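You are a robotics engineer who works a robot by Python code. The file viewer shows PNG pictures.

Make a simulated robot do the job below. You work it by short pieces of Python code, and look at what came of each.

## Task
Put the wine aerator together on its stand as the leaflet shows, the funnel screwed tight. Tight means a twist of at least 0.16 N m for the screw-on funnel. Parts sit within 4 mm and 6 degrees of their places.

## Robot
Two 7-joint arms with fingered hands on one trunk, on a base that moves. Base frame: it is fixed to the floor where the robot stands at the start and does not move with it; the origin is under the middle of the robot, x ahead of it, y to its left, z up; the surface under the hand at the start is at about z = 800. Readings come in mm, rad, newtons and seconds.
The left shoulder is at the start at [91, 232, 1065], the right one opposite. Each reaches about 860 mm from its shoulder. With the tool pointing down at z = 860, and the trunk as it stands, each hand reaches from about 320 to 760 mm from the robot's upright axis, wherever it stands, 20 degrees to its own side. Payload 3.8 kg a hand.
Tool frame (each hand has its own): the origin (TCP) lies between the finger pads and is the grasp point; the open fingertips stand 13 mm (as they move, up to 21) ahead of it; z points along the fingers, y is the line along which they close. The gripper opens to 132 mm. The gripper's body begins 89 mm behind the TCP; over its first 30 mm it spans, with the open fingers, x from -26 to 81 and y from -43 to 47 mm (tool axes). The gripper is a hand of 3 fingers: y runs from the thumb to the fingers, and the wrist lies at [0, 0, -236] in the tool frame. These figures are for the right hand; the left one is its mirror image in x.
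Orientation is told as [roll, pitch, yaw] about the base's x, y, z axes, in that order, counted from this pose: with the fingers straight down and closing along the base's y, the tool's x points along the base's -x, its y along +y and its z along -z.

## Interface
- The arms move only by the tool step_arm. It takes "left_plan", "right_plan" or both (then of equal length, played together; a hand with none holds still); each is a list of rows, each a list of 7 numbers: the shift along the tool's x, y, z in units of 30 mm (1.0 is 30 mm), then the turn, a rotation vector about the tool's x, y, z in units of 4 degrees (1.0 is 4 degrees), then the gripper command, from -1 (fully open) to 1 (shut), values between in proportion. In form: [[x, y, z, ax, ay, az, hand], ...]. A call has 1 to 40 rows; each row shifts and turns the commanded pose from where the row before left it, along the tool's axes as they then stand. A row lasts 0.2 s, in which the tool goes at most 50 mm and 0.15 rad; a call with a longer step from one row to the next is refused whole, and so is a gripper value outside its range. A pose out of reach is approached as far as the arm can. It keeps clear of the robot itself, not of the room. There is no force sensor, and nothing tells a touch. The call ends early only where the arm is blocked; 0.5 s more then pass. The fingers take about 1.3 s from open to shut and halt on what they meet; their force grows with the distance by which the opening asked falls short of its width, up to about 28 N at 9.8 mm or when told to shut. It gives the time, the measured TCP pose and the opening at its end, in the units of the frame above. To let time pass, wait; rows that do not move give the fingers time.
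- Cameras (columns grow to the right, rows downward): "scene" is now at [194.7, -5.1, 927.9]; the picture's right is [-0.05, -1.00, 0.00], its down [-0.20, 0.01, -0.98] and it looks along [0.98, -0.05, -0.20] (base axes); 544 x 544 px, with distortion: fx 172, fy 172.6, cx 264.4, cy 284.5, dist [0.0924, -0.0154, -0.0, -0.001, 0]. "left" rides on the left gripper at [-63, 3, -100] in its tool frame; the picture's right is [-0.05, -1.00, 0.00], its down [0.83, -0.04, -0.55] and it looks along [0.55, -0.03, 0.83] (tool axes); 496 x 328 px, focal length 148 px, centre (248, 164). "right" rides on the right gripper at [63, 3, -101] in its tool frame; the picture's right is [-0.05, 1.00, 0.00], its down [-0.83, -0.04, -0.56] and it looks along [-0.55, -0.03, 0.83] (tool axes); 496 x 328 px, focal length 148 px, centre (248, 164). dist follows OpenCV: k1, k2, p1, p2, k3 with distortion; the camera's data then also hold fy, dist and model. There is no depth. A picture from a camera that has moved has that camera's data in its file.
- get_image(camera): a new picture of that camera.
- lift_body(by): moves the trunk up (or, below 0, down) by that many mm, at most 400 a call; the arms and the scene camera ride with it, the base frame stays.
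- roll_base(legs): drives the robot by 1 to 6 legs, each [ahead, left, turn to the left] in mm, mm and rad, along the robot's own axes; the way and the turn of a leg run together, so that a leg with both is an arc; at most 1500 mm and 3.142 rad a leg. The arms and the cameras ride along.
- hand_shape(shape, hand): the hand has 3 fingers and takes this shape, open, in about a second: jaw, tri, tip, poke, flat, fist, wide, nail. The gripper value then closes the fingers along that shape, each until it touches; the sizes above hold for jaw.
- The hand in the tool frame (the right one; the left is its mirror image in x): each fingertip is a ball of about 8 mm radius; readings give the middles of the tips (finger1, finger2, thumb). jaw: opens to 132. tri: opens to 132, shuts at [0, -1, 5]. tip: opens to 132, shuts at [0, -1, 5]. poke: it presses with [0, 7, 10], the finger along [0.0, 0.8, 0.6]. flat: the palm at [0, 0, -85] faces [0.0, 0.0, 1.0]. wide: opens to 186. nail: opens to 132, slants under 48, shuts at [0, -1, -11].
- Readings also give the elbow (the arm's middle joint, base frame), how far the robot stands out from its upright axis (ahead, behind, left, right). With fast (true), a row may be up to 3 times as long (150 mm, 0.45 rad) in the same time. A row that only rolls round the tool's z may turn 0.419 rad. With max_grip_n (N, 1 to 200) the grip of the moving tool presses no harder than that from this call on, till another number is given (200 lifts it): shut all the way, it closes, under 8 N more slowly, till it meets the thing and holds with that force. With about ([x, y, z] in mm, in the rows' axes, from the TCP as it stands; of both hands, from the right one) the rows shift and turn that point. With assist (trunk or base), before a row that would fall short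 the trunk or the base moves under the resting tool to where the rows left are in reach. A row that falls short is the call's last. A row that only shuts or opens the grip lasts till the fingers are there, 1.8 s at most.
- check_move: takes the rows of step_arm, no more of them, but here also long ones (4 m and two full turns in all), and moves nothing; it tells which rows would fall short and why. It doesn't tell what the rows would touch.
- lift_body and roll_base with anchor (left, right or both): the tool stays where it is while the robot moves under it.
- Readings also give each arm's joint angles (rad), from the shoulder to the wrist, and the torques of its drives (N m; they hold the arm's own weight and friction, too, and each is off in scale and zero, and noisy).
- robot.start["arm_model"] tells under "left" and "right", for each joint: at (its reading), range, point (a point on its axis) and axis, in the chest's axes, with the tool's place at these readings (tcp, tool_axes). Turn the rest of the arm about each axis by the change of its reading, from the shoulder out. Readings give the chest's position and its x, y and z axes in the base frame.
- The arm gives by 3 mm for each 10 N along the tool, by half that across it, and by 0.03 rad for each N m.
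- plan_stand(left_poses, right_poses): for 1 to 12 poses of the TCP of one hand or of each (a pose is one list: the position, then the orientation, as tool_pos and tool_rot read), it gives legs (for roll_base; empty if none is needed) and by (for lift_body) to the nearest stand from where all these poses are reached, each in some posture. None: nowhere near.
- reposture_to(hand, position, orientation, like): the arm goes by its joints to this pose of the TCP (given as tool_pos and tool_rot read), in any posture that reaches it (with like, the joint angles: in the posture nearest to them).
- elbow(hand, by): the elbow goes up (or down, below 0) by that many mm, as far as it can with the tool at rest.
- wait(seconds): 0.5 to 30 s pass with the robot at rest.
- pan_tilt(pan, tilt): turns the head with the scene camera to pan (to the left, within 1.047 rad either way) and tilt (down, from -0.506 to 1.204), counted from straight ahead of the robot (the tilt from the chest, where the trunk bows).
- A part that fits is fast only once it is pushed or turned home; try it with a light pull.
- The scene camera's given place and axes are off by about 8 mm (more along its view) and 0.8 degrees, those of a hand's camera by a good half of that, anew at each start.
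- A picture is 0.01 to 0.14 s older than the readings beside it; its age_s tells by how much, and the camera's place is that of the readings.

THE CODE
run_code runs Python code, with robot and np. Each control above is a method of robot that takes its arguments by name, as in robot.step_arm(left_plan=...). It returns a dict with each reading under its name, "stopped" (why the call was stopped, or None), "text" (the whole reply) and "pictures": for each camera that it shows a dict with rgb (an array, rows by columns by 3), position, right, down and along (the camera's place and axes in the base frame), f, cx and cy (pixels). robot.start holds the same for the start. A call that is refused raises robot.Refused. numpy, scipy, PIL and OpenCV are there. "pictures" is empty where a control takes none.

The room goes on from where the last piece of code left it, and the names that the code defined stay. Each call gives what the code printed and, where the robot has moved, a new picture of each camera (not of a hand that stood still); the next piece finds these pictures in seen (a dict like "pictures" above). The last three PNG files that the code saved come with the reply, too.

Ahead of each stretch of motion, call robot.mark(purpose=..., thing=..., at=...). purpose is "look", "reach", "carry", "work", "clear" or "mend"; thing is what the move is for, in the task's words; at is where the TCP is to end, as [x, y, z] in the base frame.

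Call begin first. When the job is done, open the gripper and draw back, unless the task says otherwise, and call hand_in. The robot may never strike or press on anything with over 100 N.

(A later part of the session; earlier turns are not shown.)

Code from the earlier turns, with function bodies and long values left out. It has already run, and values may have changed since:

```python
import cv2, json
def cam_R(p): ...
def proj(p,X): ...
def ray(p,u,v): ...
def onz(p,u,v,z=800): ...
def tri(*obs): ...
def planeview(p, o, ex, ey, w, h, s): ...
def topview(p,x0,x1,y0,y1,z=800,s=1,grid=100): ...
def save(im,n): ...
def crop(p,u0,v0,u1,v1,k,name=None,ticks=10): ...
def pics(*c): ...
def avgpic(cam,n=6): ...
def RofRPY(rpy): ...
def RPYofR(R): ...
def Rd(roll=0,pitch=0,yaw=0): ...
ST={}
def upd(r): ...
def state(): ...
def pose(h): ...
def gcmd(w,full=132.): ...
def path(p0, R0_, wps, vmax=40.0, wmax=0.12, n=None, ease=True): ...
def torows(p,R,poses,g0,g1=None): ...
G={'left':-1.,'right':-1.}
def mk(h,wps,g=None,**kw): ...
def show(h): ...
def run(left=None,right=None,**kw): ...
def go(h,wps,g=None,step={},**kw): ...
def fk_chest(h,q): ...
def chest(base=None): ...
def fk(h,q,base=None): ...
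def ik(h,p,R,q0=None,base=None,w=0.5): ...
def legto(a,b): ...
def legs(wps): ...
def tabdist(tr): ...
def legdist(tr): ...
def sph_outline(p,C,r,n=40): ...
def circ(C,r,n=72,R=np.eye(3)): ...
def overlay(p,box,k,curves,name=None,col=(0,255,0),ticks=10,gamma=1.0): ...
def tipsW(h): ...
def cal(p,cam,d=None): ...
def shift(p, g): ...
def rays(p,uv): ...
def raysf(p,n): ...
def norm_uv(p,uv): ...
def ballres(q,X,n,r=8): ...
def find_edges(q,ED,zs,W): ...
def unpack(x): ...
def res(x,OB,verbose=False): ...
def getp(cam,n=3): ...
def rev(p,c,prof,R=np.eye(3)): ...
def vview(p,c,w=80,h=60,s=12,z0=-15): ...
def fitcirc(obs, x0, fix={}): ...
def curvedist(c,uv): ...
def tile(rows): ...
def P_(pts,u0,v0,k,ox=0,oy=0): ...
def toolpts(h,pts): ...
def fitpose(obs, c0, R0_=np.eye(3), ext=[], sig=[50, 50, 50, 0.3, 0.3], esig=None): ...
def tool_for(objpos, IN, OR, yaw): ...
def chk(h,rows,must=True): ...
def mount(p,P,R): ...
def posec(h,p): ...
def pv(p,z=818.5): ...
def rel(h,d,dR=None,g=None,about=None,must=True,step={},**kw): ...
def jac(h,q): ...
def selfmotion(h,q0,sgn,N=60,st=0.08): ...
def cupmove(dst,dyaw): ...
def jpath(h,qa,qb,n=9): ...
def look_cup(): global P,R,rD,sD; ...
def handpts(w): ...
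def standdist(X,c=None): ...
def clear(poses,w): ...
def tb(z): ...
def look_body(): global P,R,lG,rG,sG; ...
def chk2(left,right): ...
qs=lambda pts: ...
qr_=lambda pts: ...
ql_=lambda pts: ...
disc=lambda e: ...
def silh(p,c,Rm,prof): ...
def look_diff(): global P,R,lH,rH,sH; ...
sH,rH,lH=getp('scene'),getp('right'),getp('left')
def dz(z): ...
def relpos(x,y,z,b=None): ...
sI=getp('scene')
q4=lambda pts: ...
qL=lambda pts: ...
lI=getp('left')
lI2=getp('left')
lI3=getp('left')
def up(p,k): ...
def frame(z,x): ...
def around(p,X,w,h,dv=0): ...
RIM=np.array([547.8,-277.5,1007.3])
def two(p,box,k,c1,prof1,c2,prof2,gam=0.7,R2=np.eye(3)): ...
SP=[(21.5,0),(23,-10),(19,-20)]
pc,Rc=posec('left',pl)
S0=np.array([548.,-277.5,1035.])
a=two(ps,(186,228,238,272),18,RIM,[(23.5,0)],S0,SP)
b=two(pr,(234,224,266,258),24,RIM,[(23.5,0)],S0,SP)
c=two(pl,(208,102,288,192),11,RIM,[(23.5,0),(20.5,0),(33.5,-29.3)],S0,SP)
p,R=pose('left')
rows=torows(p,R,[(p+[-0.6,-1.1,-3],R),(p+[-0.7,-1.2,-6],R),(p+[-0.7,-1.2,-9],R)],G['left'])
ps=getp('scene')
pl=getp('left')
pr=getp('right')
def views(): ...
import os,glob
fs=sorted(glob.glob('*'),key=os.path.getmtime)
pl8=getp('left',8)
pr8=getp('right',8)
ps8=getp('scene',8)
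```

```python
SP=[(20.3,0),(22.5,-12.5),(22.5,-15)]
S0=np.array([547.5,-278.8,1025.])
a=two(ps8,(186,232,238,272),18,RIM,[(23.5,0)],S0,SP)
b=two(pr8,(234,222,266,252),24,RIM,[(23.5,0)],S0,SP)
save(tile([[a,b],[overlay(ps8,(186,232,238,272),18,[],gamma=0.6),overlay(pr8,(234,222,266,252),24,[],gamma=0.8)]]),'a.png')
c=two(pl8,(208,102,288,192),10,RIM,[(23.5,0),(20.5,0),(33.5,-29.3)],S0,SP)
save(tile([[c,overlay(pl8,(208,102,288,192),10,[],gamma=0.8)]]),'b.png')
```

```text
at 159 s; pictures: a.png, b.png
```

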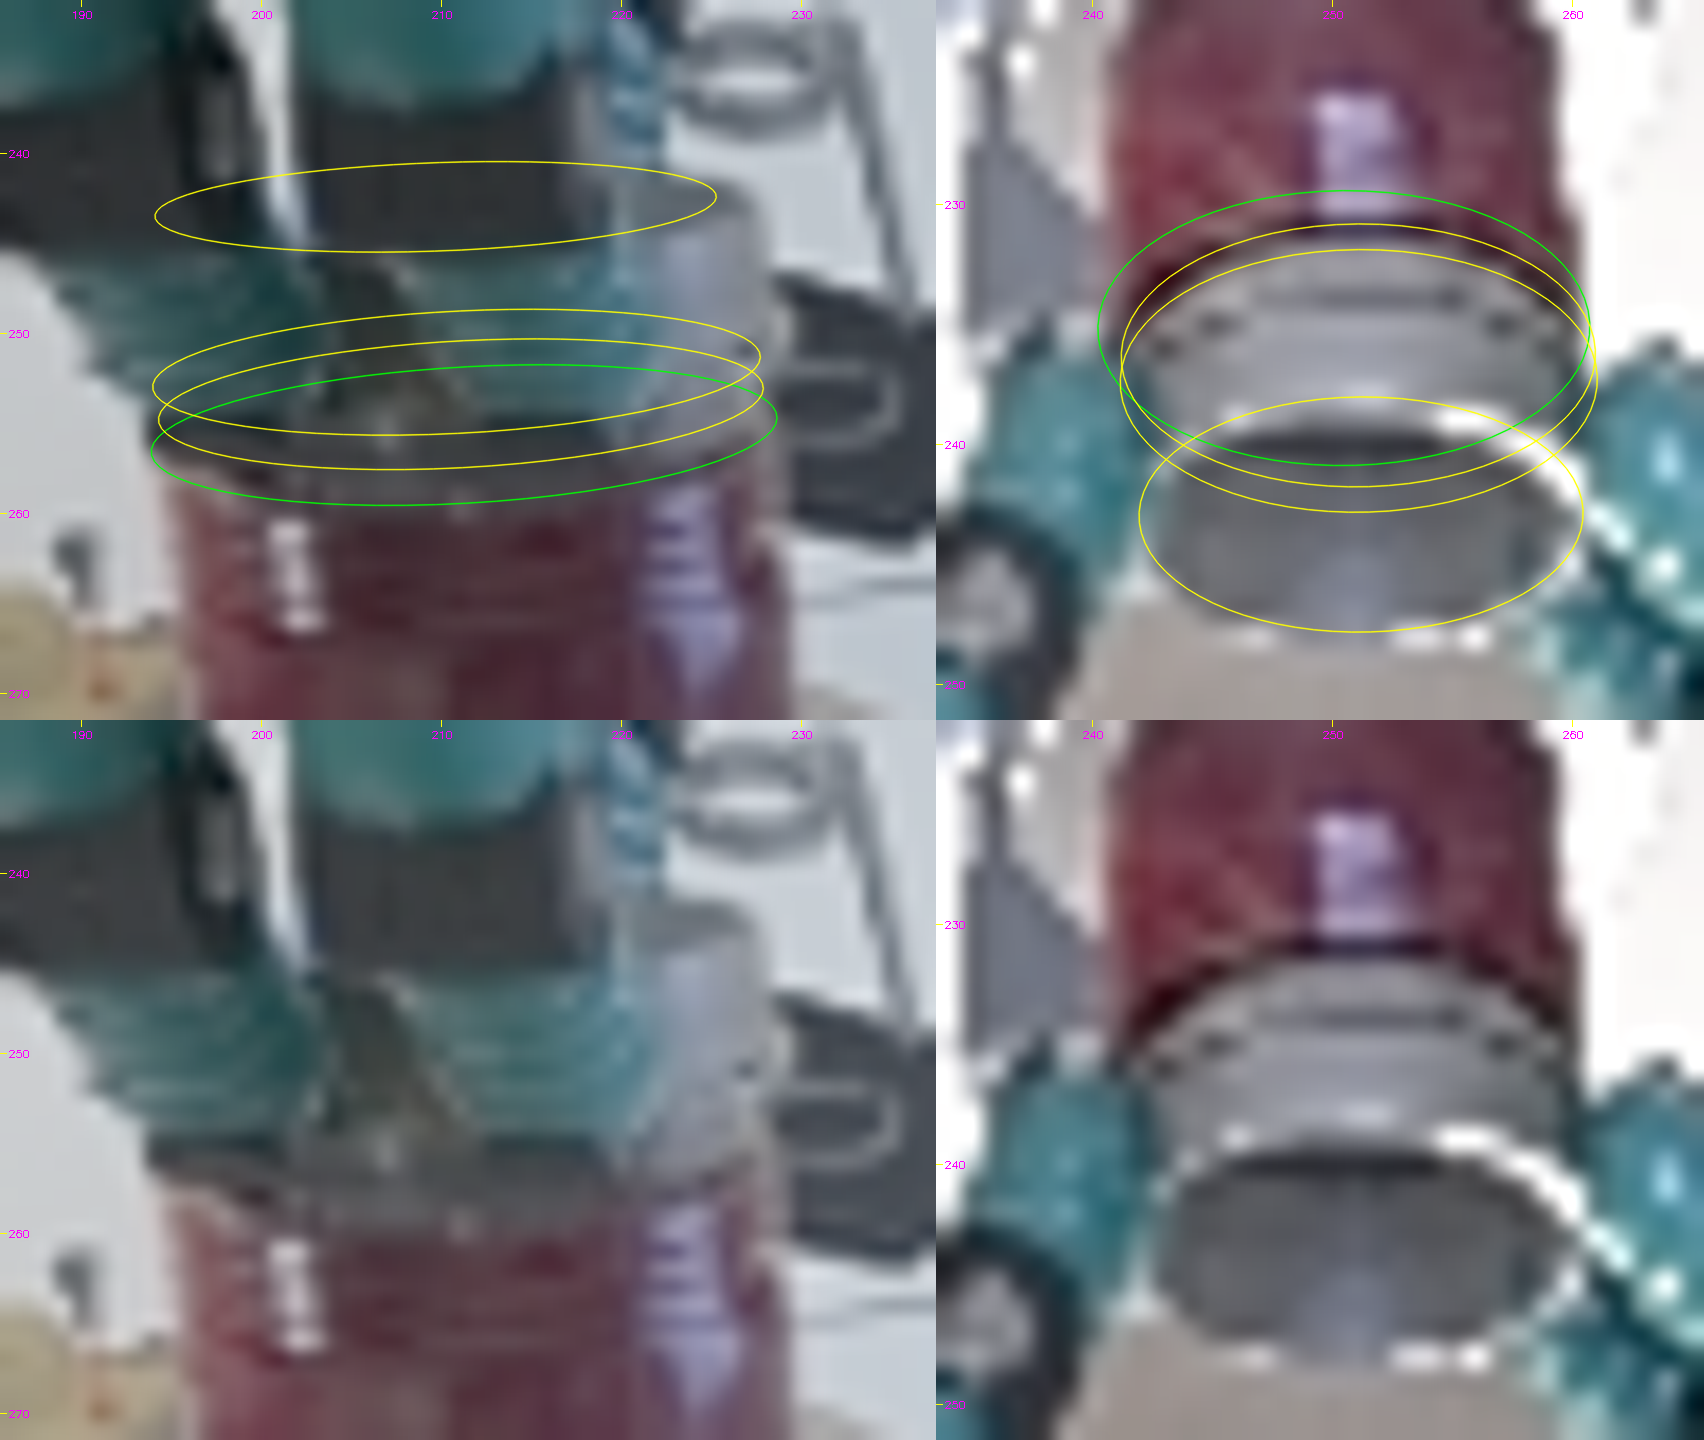

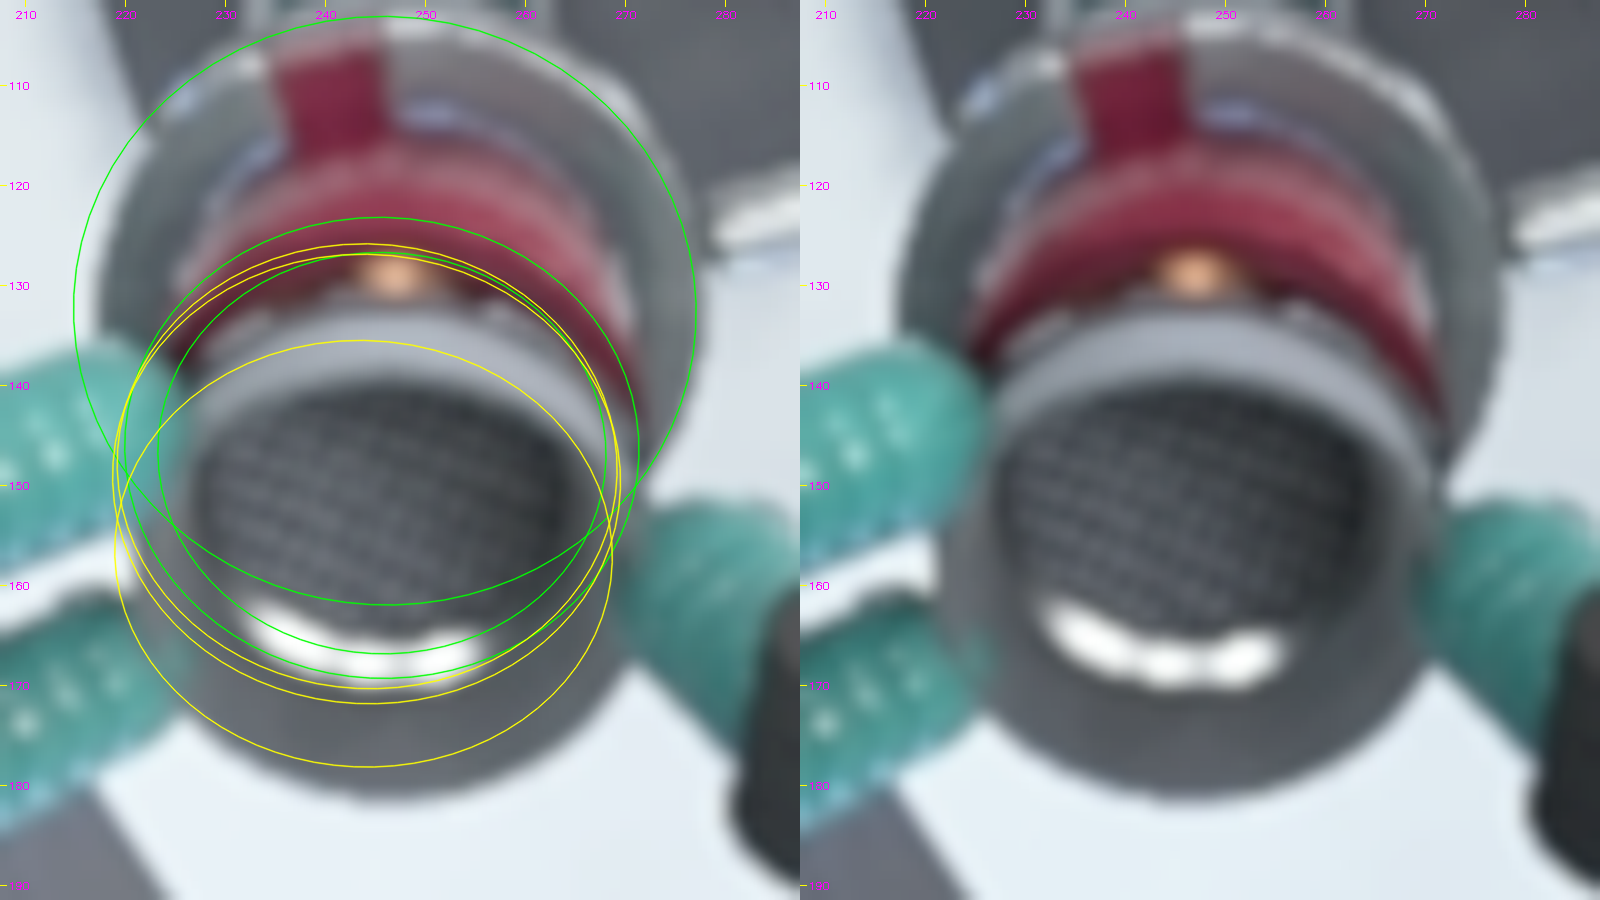

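```python
p,R=pose('left'); T=np.array(ST['left_fingertips'])
pc,Rc=posec('left',pl8); print(pc, proj(pl8,pc), proj(pl8,pc+Rc@[0,0,15]))
for off in [(0,0,0)]:
    P0=np.array([547.8,-277.5,1026.])+off
    tips=P0+T@R.T
    print(proj(ps8,tips),proj(ps8,tips[:2].mean(0)),proj(pr8,tips))
    a=overlay(ps8,(182,228,238,272),17,[sph_outline(ps8,t,8) for t in tips[:2]]+rev(ps8,RIM,[(23.5,0)]),gamma=0.6)
    b=overlay(pr8,(232,222,270,252),24,[sph_outline(pr8,t,8) for t in tips]+rev(pr8,RIM,[(23.5,0)]),gamma=0.8)
    save(tile([[a,b]]),'a.png')
tips=pc+T@Rc.T
save(overlay(pl8,(198,112,298,192),10,[sph_outline(pl8,t,8) for t in tips]+rev(pl8,pc,[(20.5,0)]),gamma=0.8),'b.png')
```

```text
[ 550.62 -277.85 1026.08] [246.62 161.91] [246.72 152.96]
[[194.52 249.14]
 [214.43 248.89]
 [214.93 241.48]] [204.54 249.02] [[260.43 245.74]
 [263.38 240.3 ]
 [239.09 240.43]]
at 159 s; pictures: a.png, b.png
```

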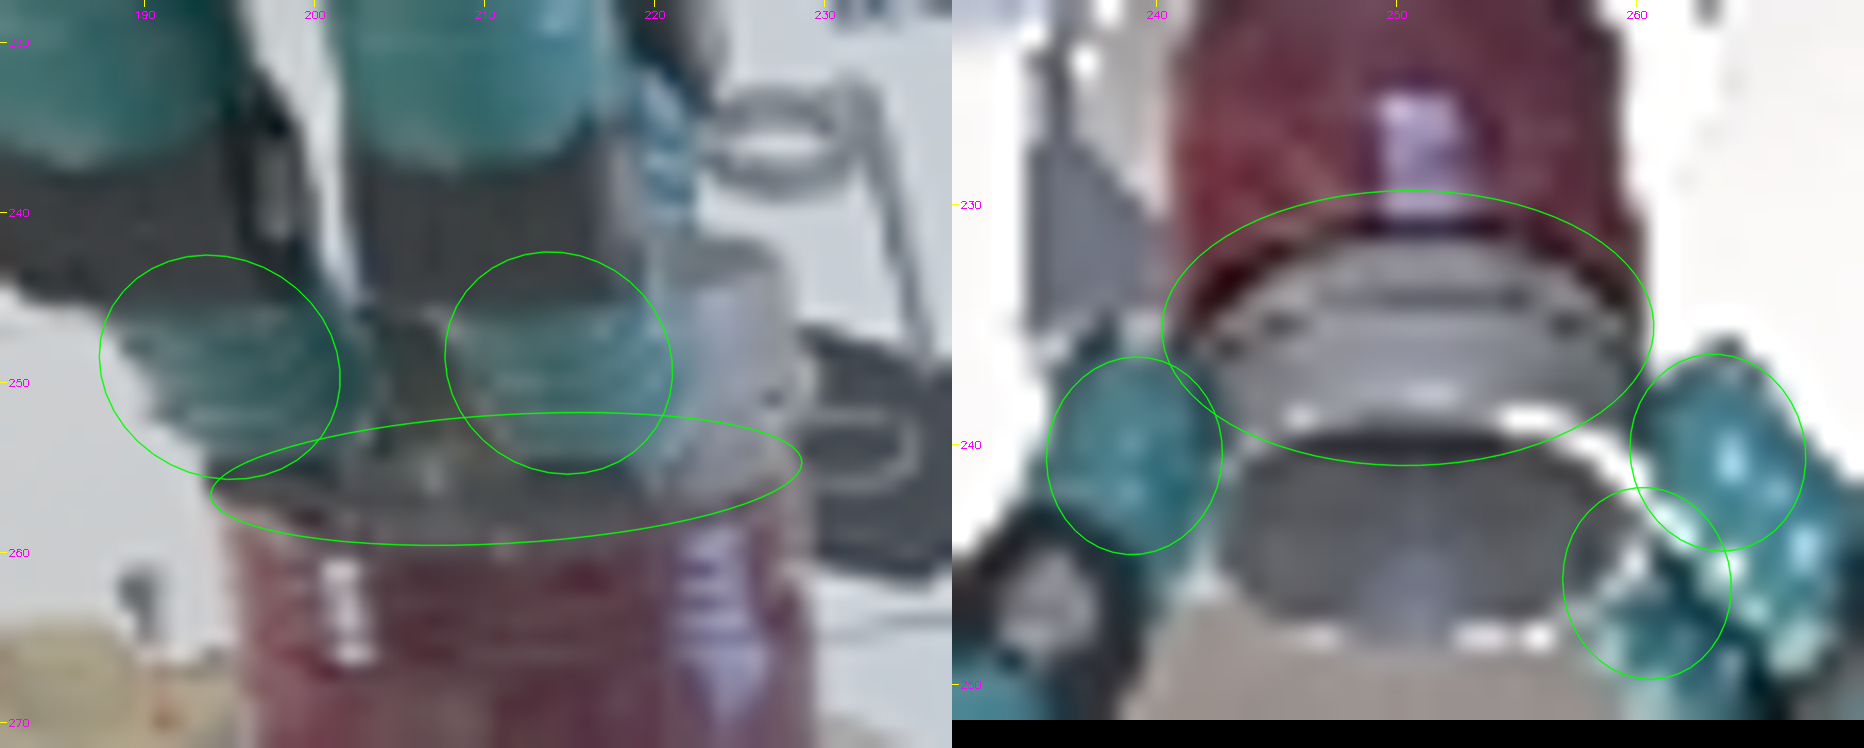

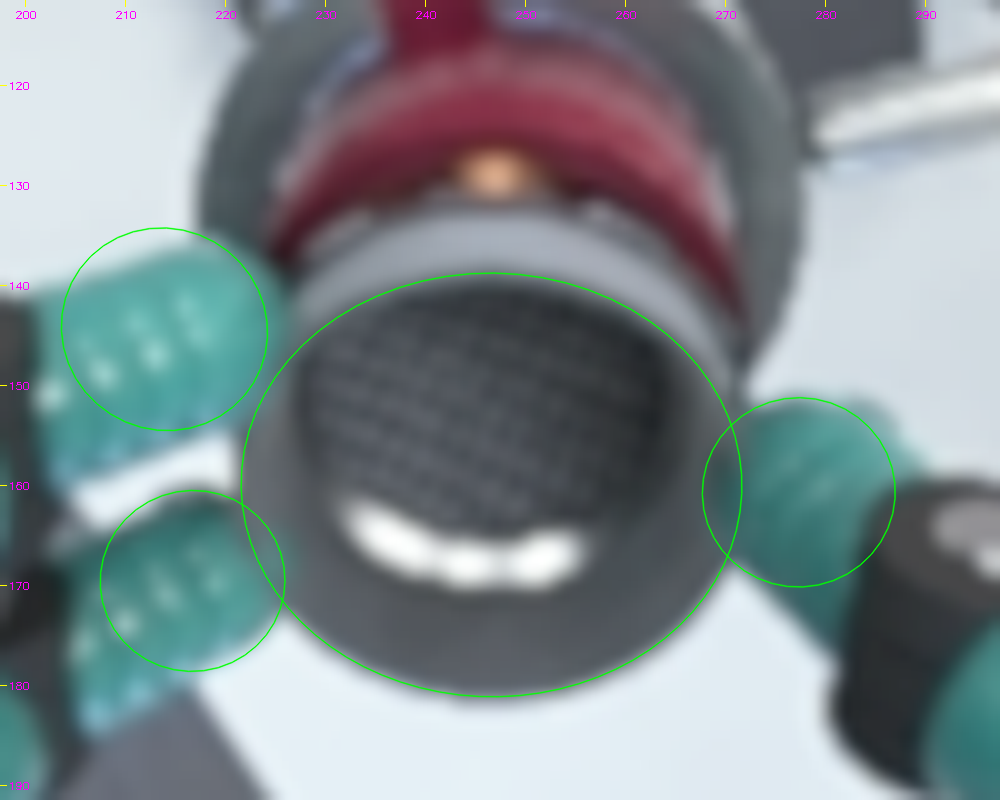

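```python
print(robot.get_image(camera='left')['text'][:400])
p,R=pose('left')
rows=torows(p,R,[(p+[-1.2,1.3,0],R),(p+[-1.2,1.3,-1.5],R),(p+[-1.2,1.3,-3],R)],G['left'])
chk('left',rows); r=run(left=rows)
ps=getp('scene',6); pl=getp('left',6); pr=getp('right',6)
views()
```

```text
taken
every row is in reach
left [547.2, -278.4, 1023.3] [ -0.1  -0.1 149.8] w 34.3 tips [[-12.2, 26.6, 4.7], [12.1, 25.9, 4.3], [-0.2, -25.9, 3.6]] 
 q [2.073, 0.274, -1.578, 1.232, -1.14, 1.389, 0.745] tq [15.33, 7.13, 4.05, -2.95, -0.05, 0.07, 0.14] elbow [276.4, -390.1, 1305.1]
stopped None [] t 159.9
at 160 s; pictures: scene, a.png
```

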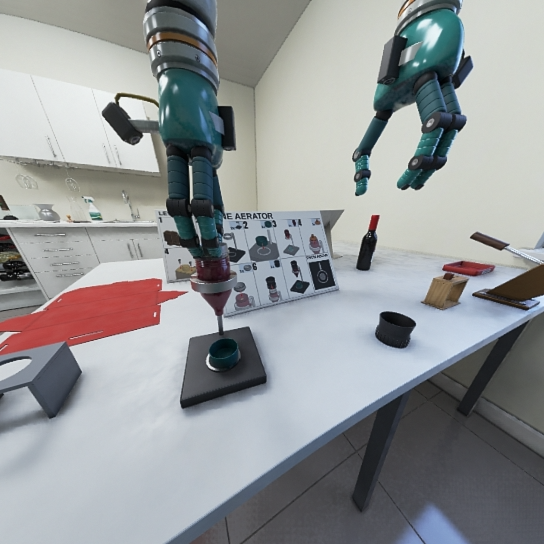

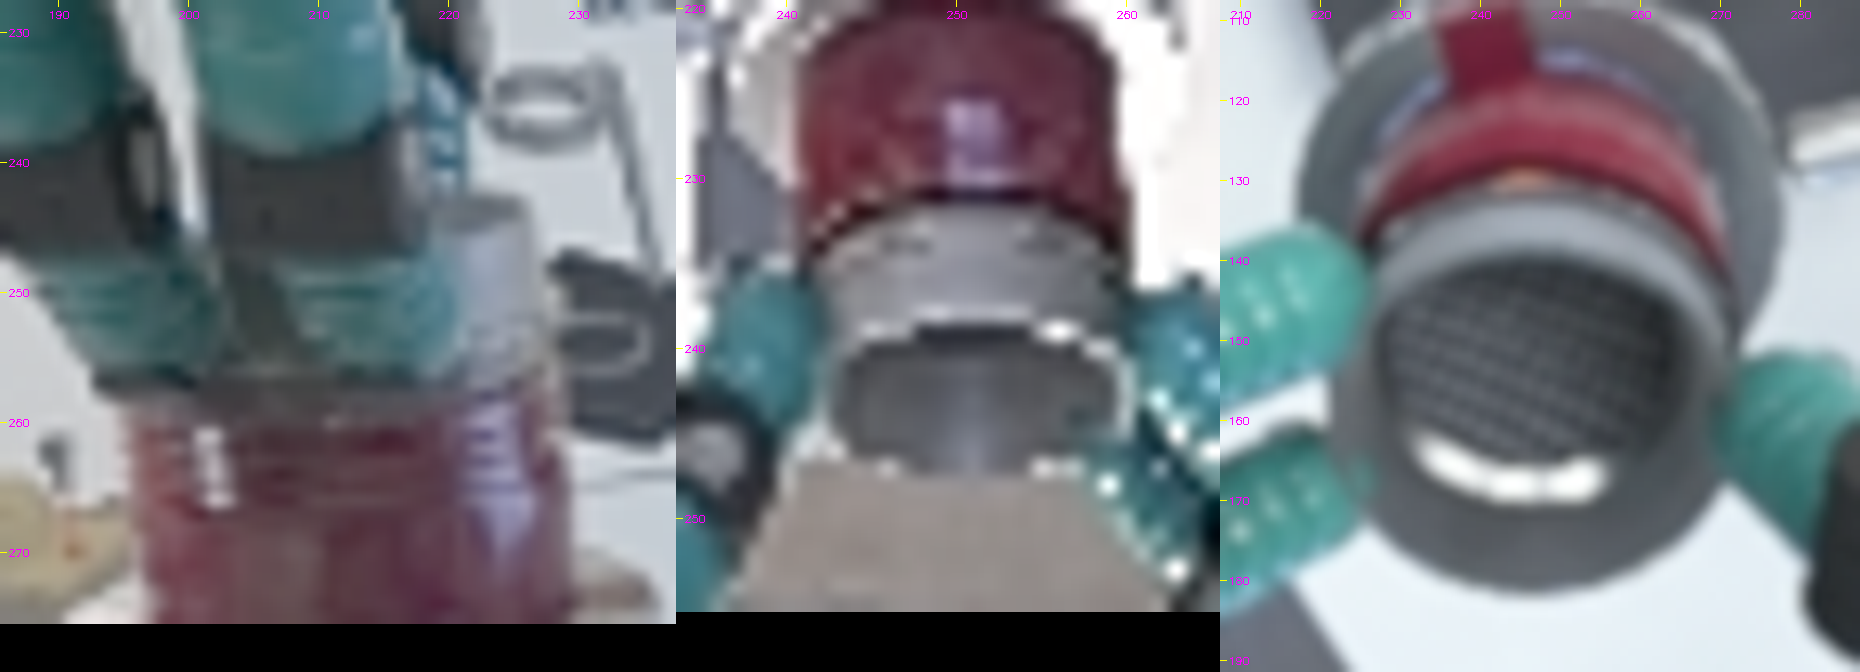

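```python
psb=getp('scene',12); prb=getp('right',12); plb=getp('left',8)
def st(p,lo,hi): return dict(p,rgb=(255*np.clip((p['rgb'].astype(float)-lo)/(hi-lo),0,1)).astype(np.uint8))
a=crop(st(ps8,20,190),198,236,234,266,25); b=crop(st(psb,20,190),198,236,234,266,25)
c=crop(st(pr8,20,220),236,226,266,251,30); d=crop(st(prb,20,220),236,226,266,251,30)
save(tile([[a,b],[c,d]]),'a.png')
save(tile([[crop(st(pl8,20,220),216,108,280,156,14),crop(st(plb,20,220),216,108,280,156,14)]]),'b.png')
for nm,p in [('lI',lI),('lI2',lI2),('lI3',lI3),('sI',sI),('sH',sH),('sG',sG),('lH',lH)]: print(nm,p['position'].round(),proj(p,[407,456,810]).round())
```

```text
lI [427. 516. 964.] [244. 135.]
lI2 [428. 515. 924.] [242. 152.]
lI3 [428. 518. 922.] [243. 156.]
sI [  99.  -70. 1065.] [-986.  777.]
sH [ 439. -511. 1065.] [175. 265.]
sG [ 439. -510. 1064.] [175. 265.]
lH [ 485. -237. 1170.] [ 1682. -1303.]
at 160 s; pictures: a.png, b.png
```

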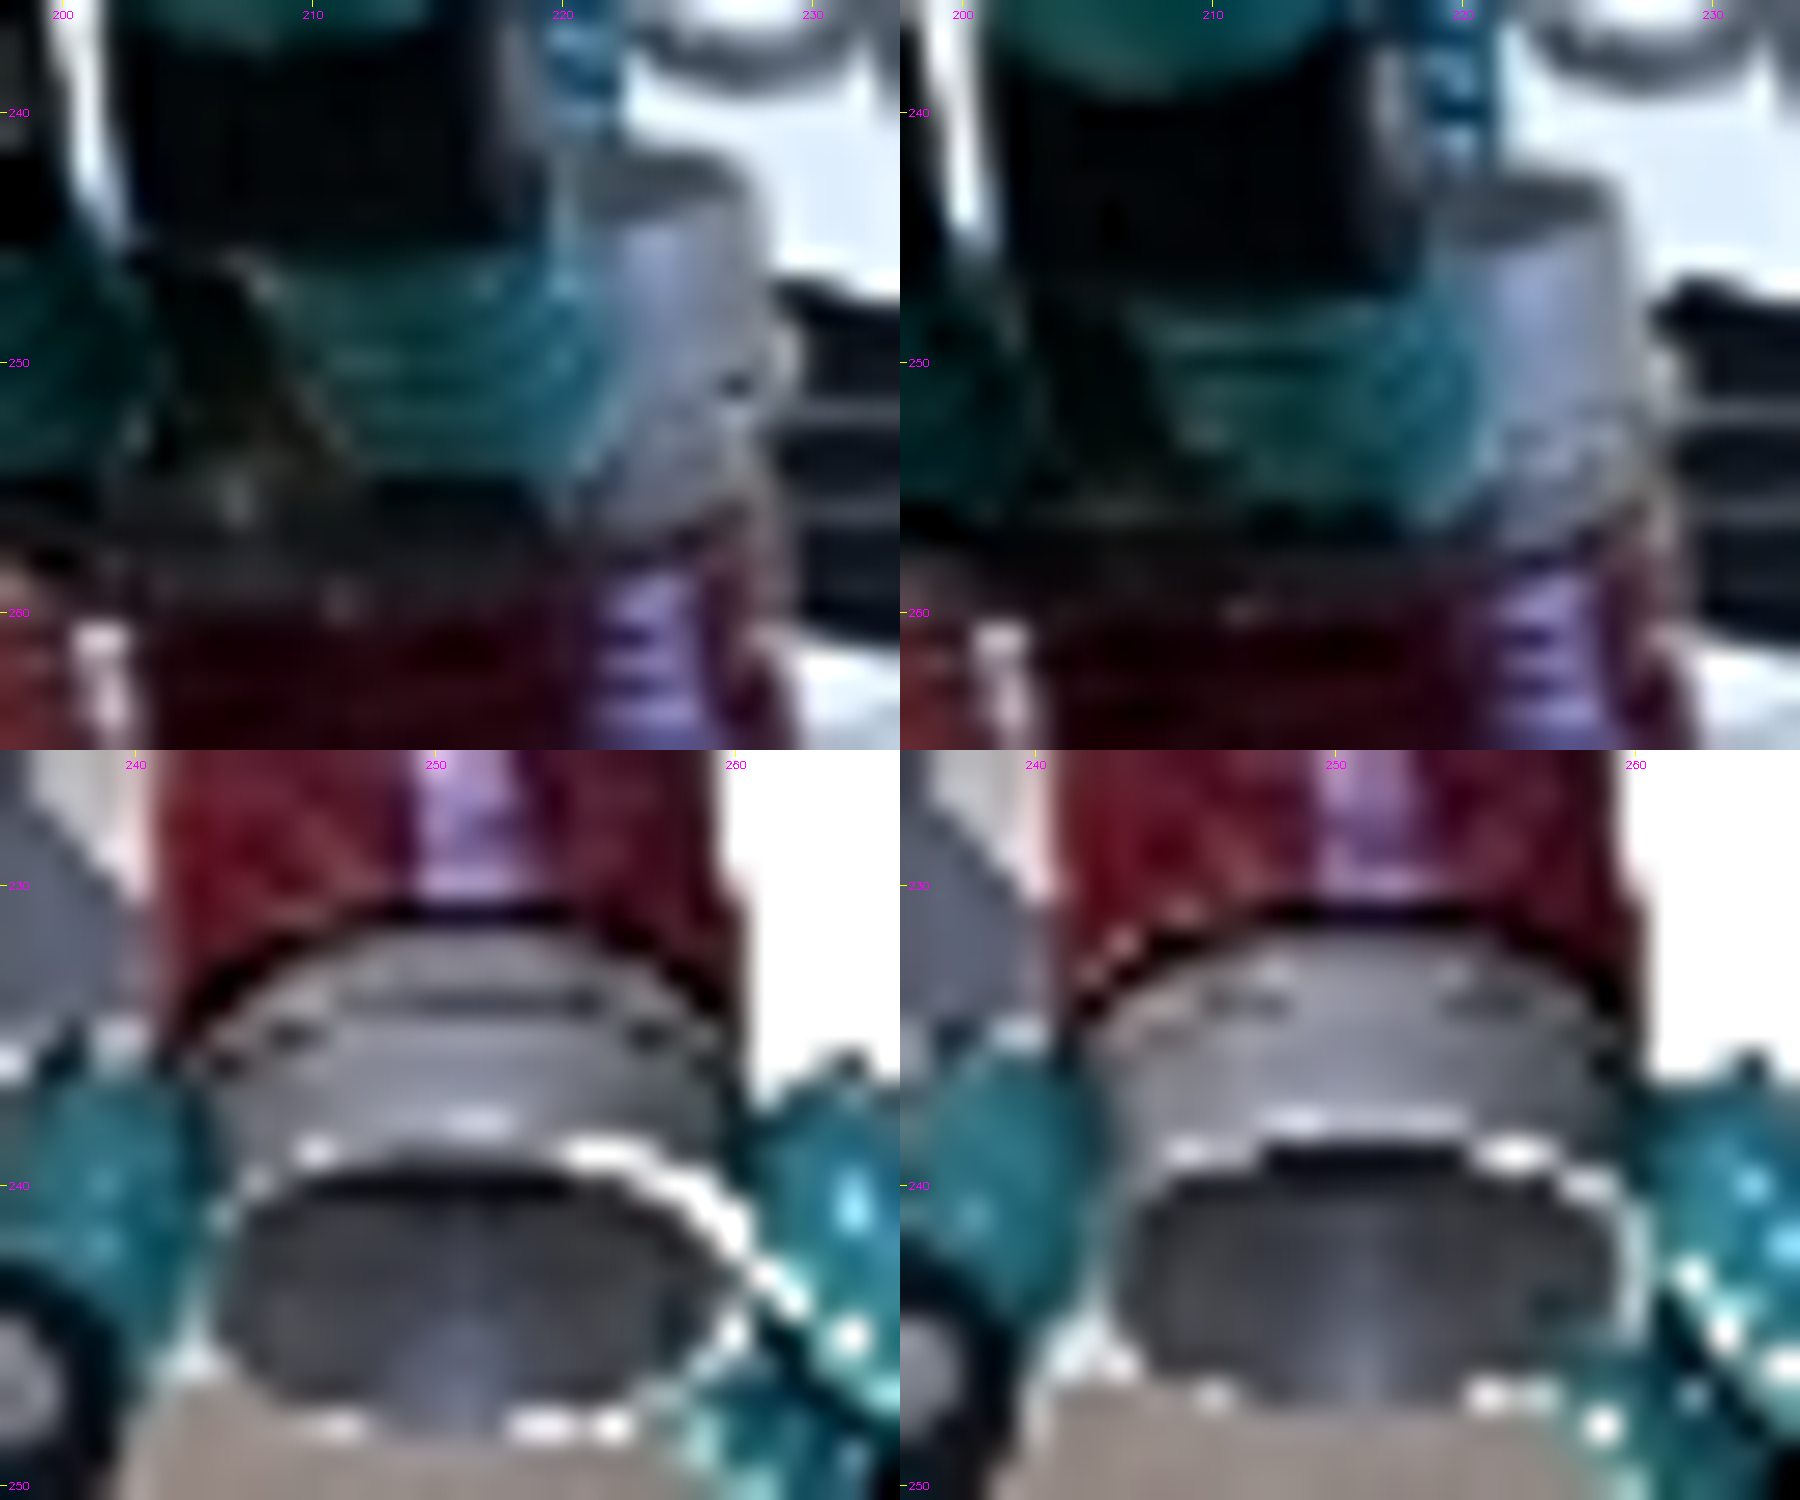

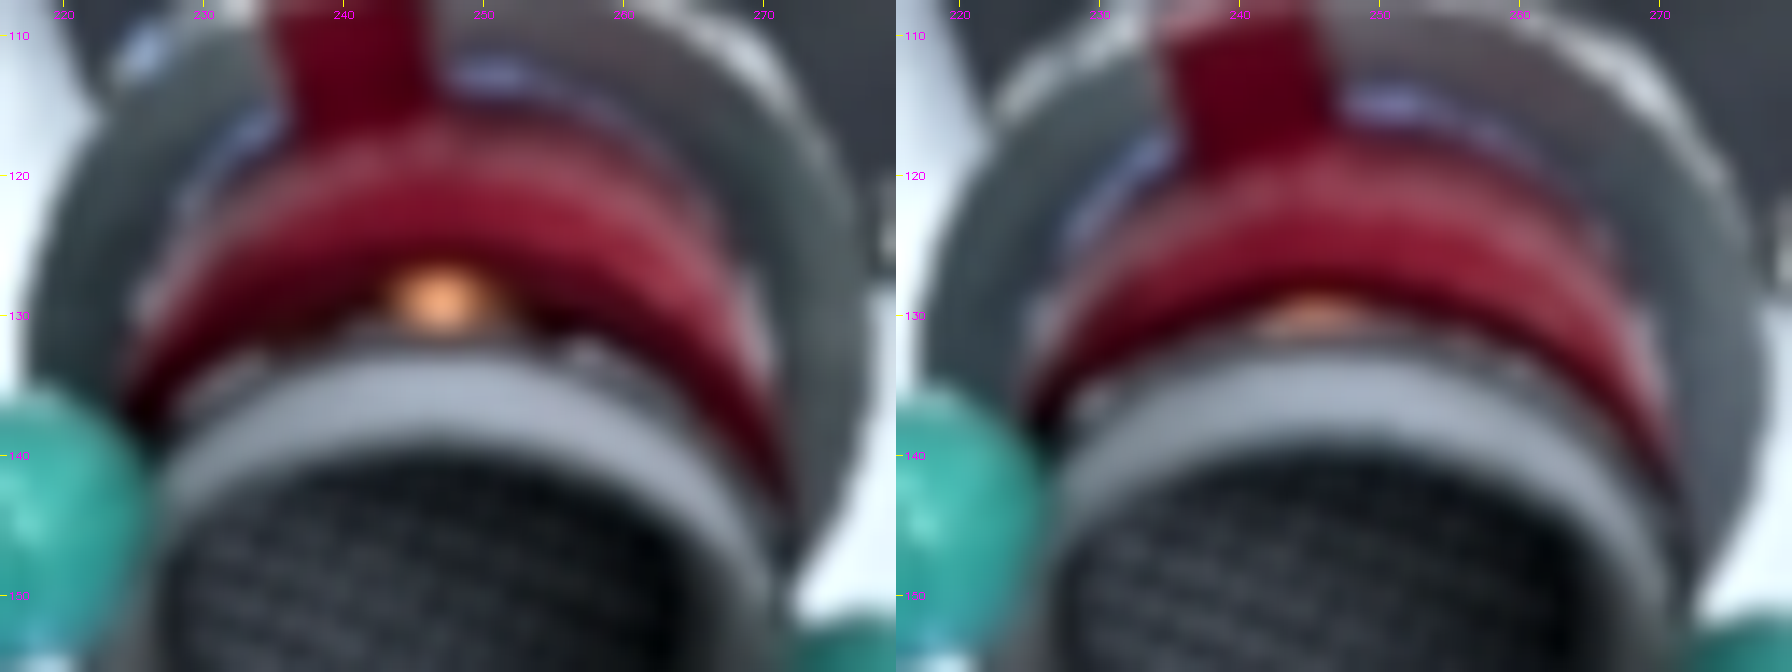

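```python
p,R=pose('left')
rows=torows(p,R,[(p+[0,0.3,-2.2],R),(p+[0,0.4,-4.2],R)],G['left'])
chk('left',rows); r=run(left=rows)
psc=getp('scene',12); prc=getp('right',12); plc=getp('left',8)
a=crop(st(psb,20,190),198,236,234,266,20); b=crop(st(psc,20,190),198,236,234,266,20)
c=crop(st(prb,20,220),236,226,266,251,24); d=crop(st(prc,20,220),236,226,266,251,24)
save(tile([[a,b],[c,d]]),'a.png')
save(tile([[crop(st(plb,20,220),212,108,284,190,10),crop(st(plc,20,220),212,108,284,190,10)]]),'b.png')
```

```text
every row is in reach
left [546.9, -277.5, 1020.5] [ -0.1  -0.1 149.8] w 34.3 tips [[-12.2, 26.6, 4.7], [12.1, 25.9, 4.3], [-0.2, -25.9, 3.6]] 
 q [2.068, 0.271, -1.583, 1.23, -1.143, 1.384, 0.745] tq [15.83, 7.37, 4.03, -3.46, -0.14, 0.06, 0.14] elbow [273.6, -392.7, 1301.5]
stopped None [] t 160.5
at 160 s; pictures: scene, left, a.png, b.png
```

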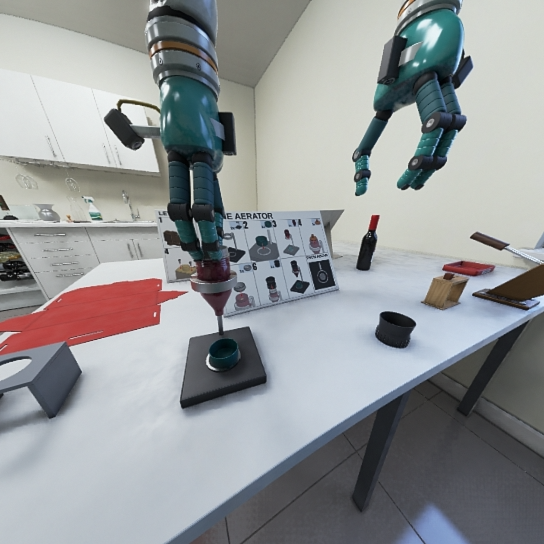

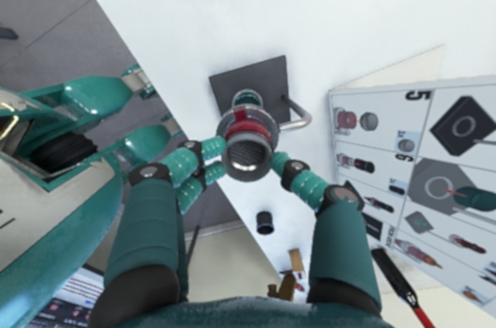

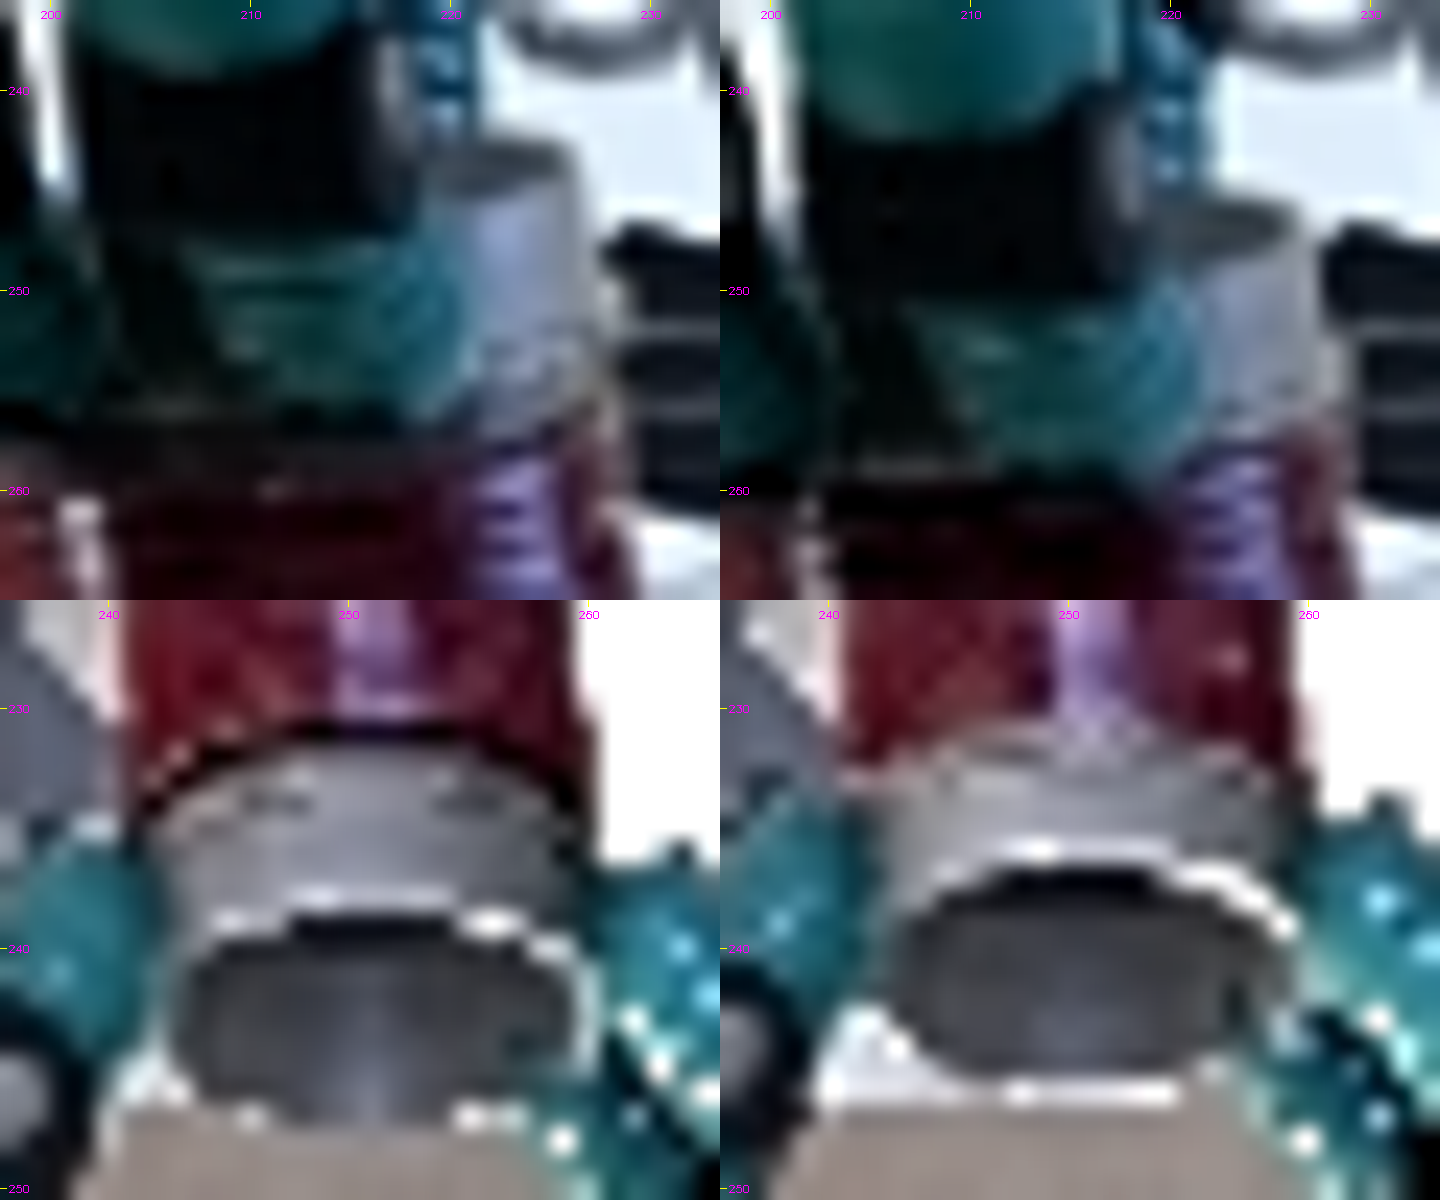

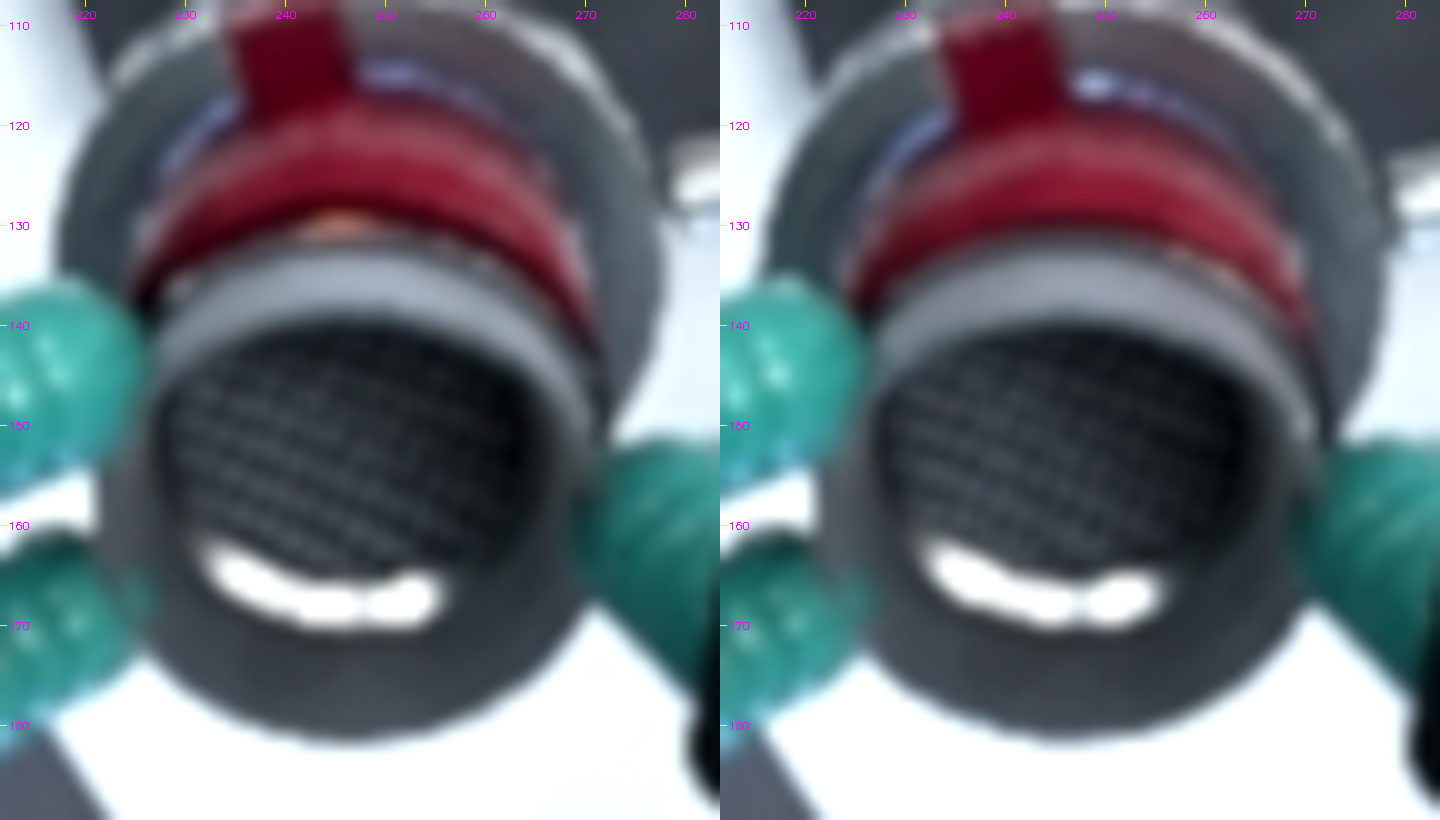

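```python
a=overlay(psc,(368,302,424,354),16,[],gamma=0.55); b=overlay(prc,(236,12,284,68),15,[],gamma=0.55)
save(tile([[a,b]]),'a.png')
save(crop(psc,170,315,280,415,9),'b.png')
```

```text
at 160 s; pictures: a.png, b.png
```

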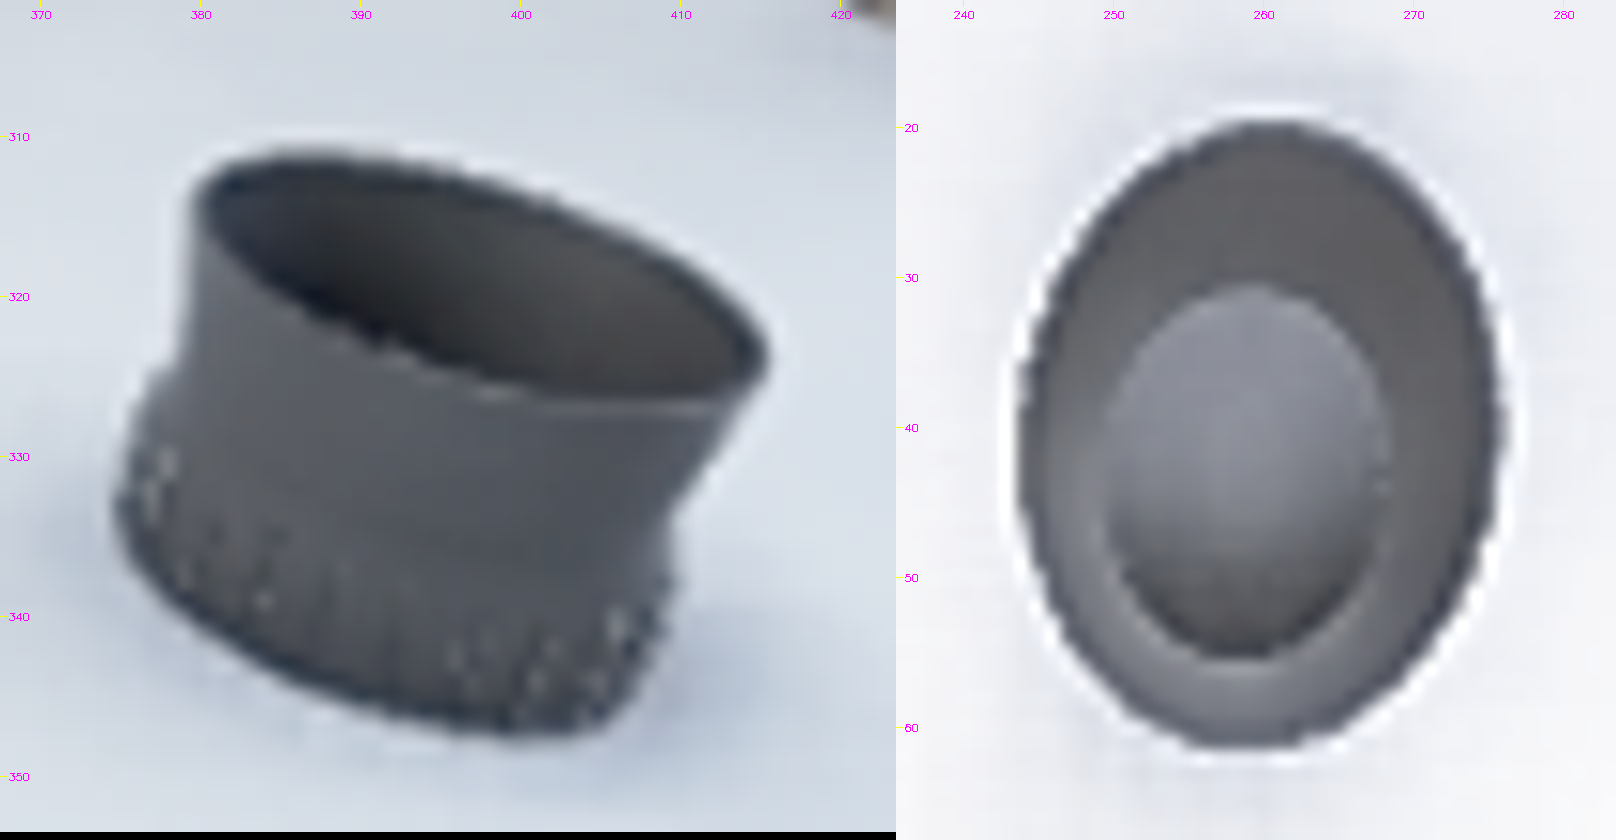

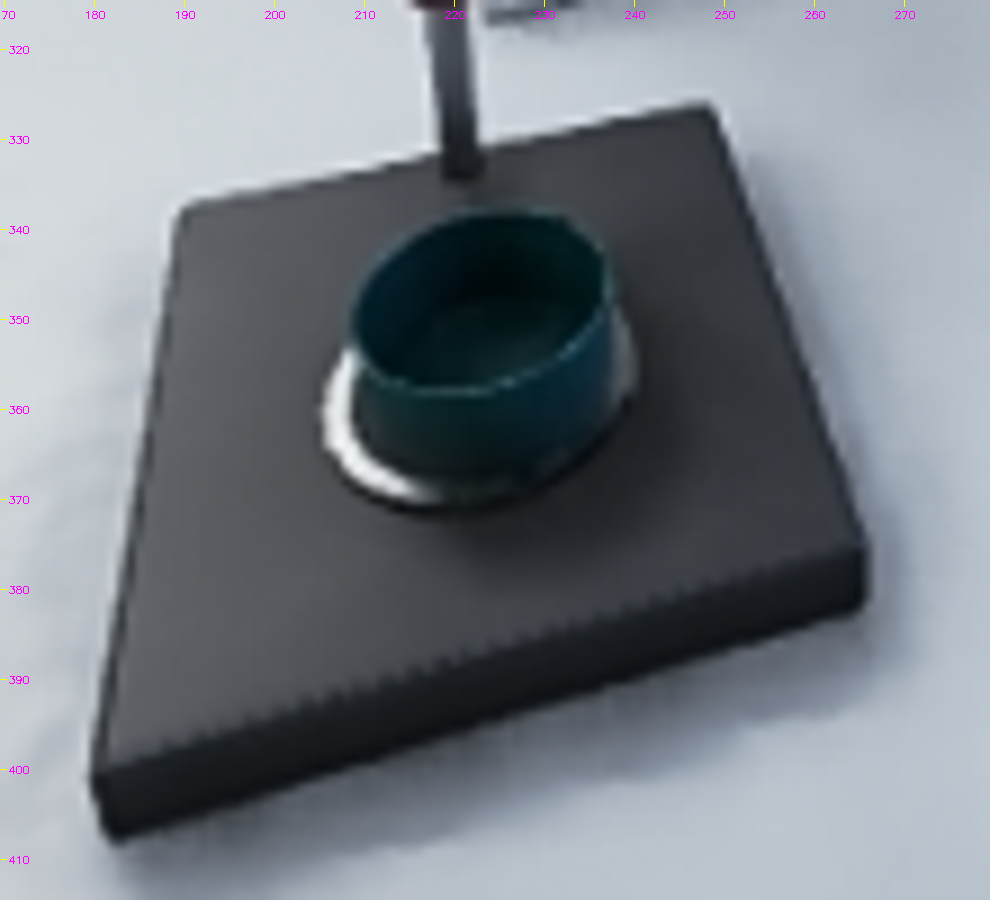

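```python
top_s=P_([(192,205),(230,163),(320,150),(450,168),(600,220),(720,288),(767,352),(720,402),(600,407),(480,390),(350,340),(250,275)],368,302,16)
top_r=P_([(1270,119),(1160,155),(1070,255),(1019,420),(1045,580),(1130,705),(1245,748),(1370,710),(1460,600),(1503,420),(1475,260),(1390,160)],236,12,15,ox=896)
x,res=fitcirc([(psc,top_s),(prc,top_r)],[893,-392,850,29.7]); print(x,res)
bot_s=P_([(115,520),(150,595),(250,668),(400,722),(540,740),(610,725)],368,302,16)
print(fitcirc([(psc,bot_s)],[x[0],x[1],799,28.5],fix={0:x[0],1:x[1]}))
hole=P_([(1250,283),(1150,335),(1103,460),(1130,580),(1240,662),(1345,605),(1392,465),(1350,335)],236,12,15,ox=896)
print(fitcirc([(prc,hole)],[x[0],x[1],820,18],fix={0:x[0],1:x[1]}))
FUN=np.array([x[0],x[1],799.])
save(tile([[overlay(psc,(368,302,424,354),16,rev(psc,FUN,[(28.5,0),(28.5,19),(25,22),(x[3],x[2]-799)]),gamma=0.55),overlay(prc,(236,12,284,68),15,rev(prc,FUN,[(x[3],x[2]-799)]),gamma=0.55)]]),'a.png')
cs=P_([(92,772),(866,540),(712,102),(178,208)],170,315,9)
PC=np.array([onz(psc,u,v,818.5) for u,v in cs]); print(PC)
print([onz(psc,u,v,799) for u,v in P_([(108,842),(864,606)],170,315,9)])
```

```text
[ 889.1 -391.8  851.8   29.1] [-0.8 -0.5 -0.1  0.  -0.   0.3  0.7  0.5  0.1  0.3 -0.1 -0.7 -0.2  0.   0.1  0.4  0.3  0.4  0.3  0.1 -0.3 -0.5 -0.2 -0.5]
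(array([ 889.1, -391.8,  799.7,   28.2]), array([-1. , -0.2,  0. , -0.1,  0.2,  0.8]))
(array([ 889.1, -391.8,  818.7,   19.3]), array([ 0.2,  0.3,  0.1, -0.2,  0.1, -0.2, -0.3, -0.2]))
[[ 471.69 -320.07  818.5 ]
 [ 594.55 -349.54  818.5 ]
 [ 626.23 -219.09  818.5 ]
 [ 502.8  -189.42  818.5 ]]
[array([ 471.45, -317.14,  799.  ]), array([ 595.58, -347.11,  799.  ])]
at 160 s; pictures: a.png
```

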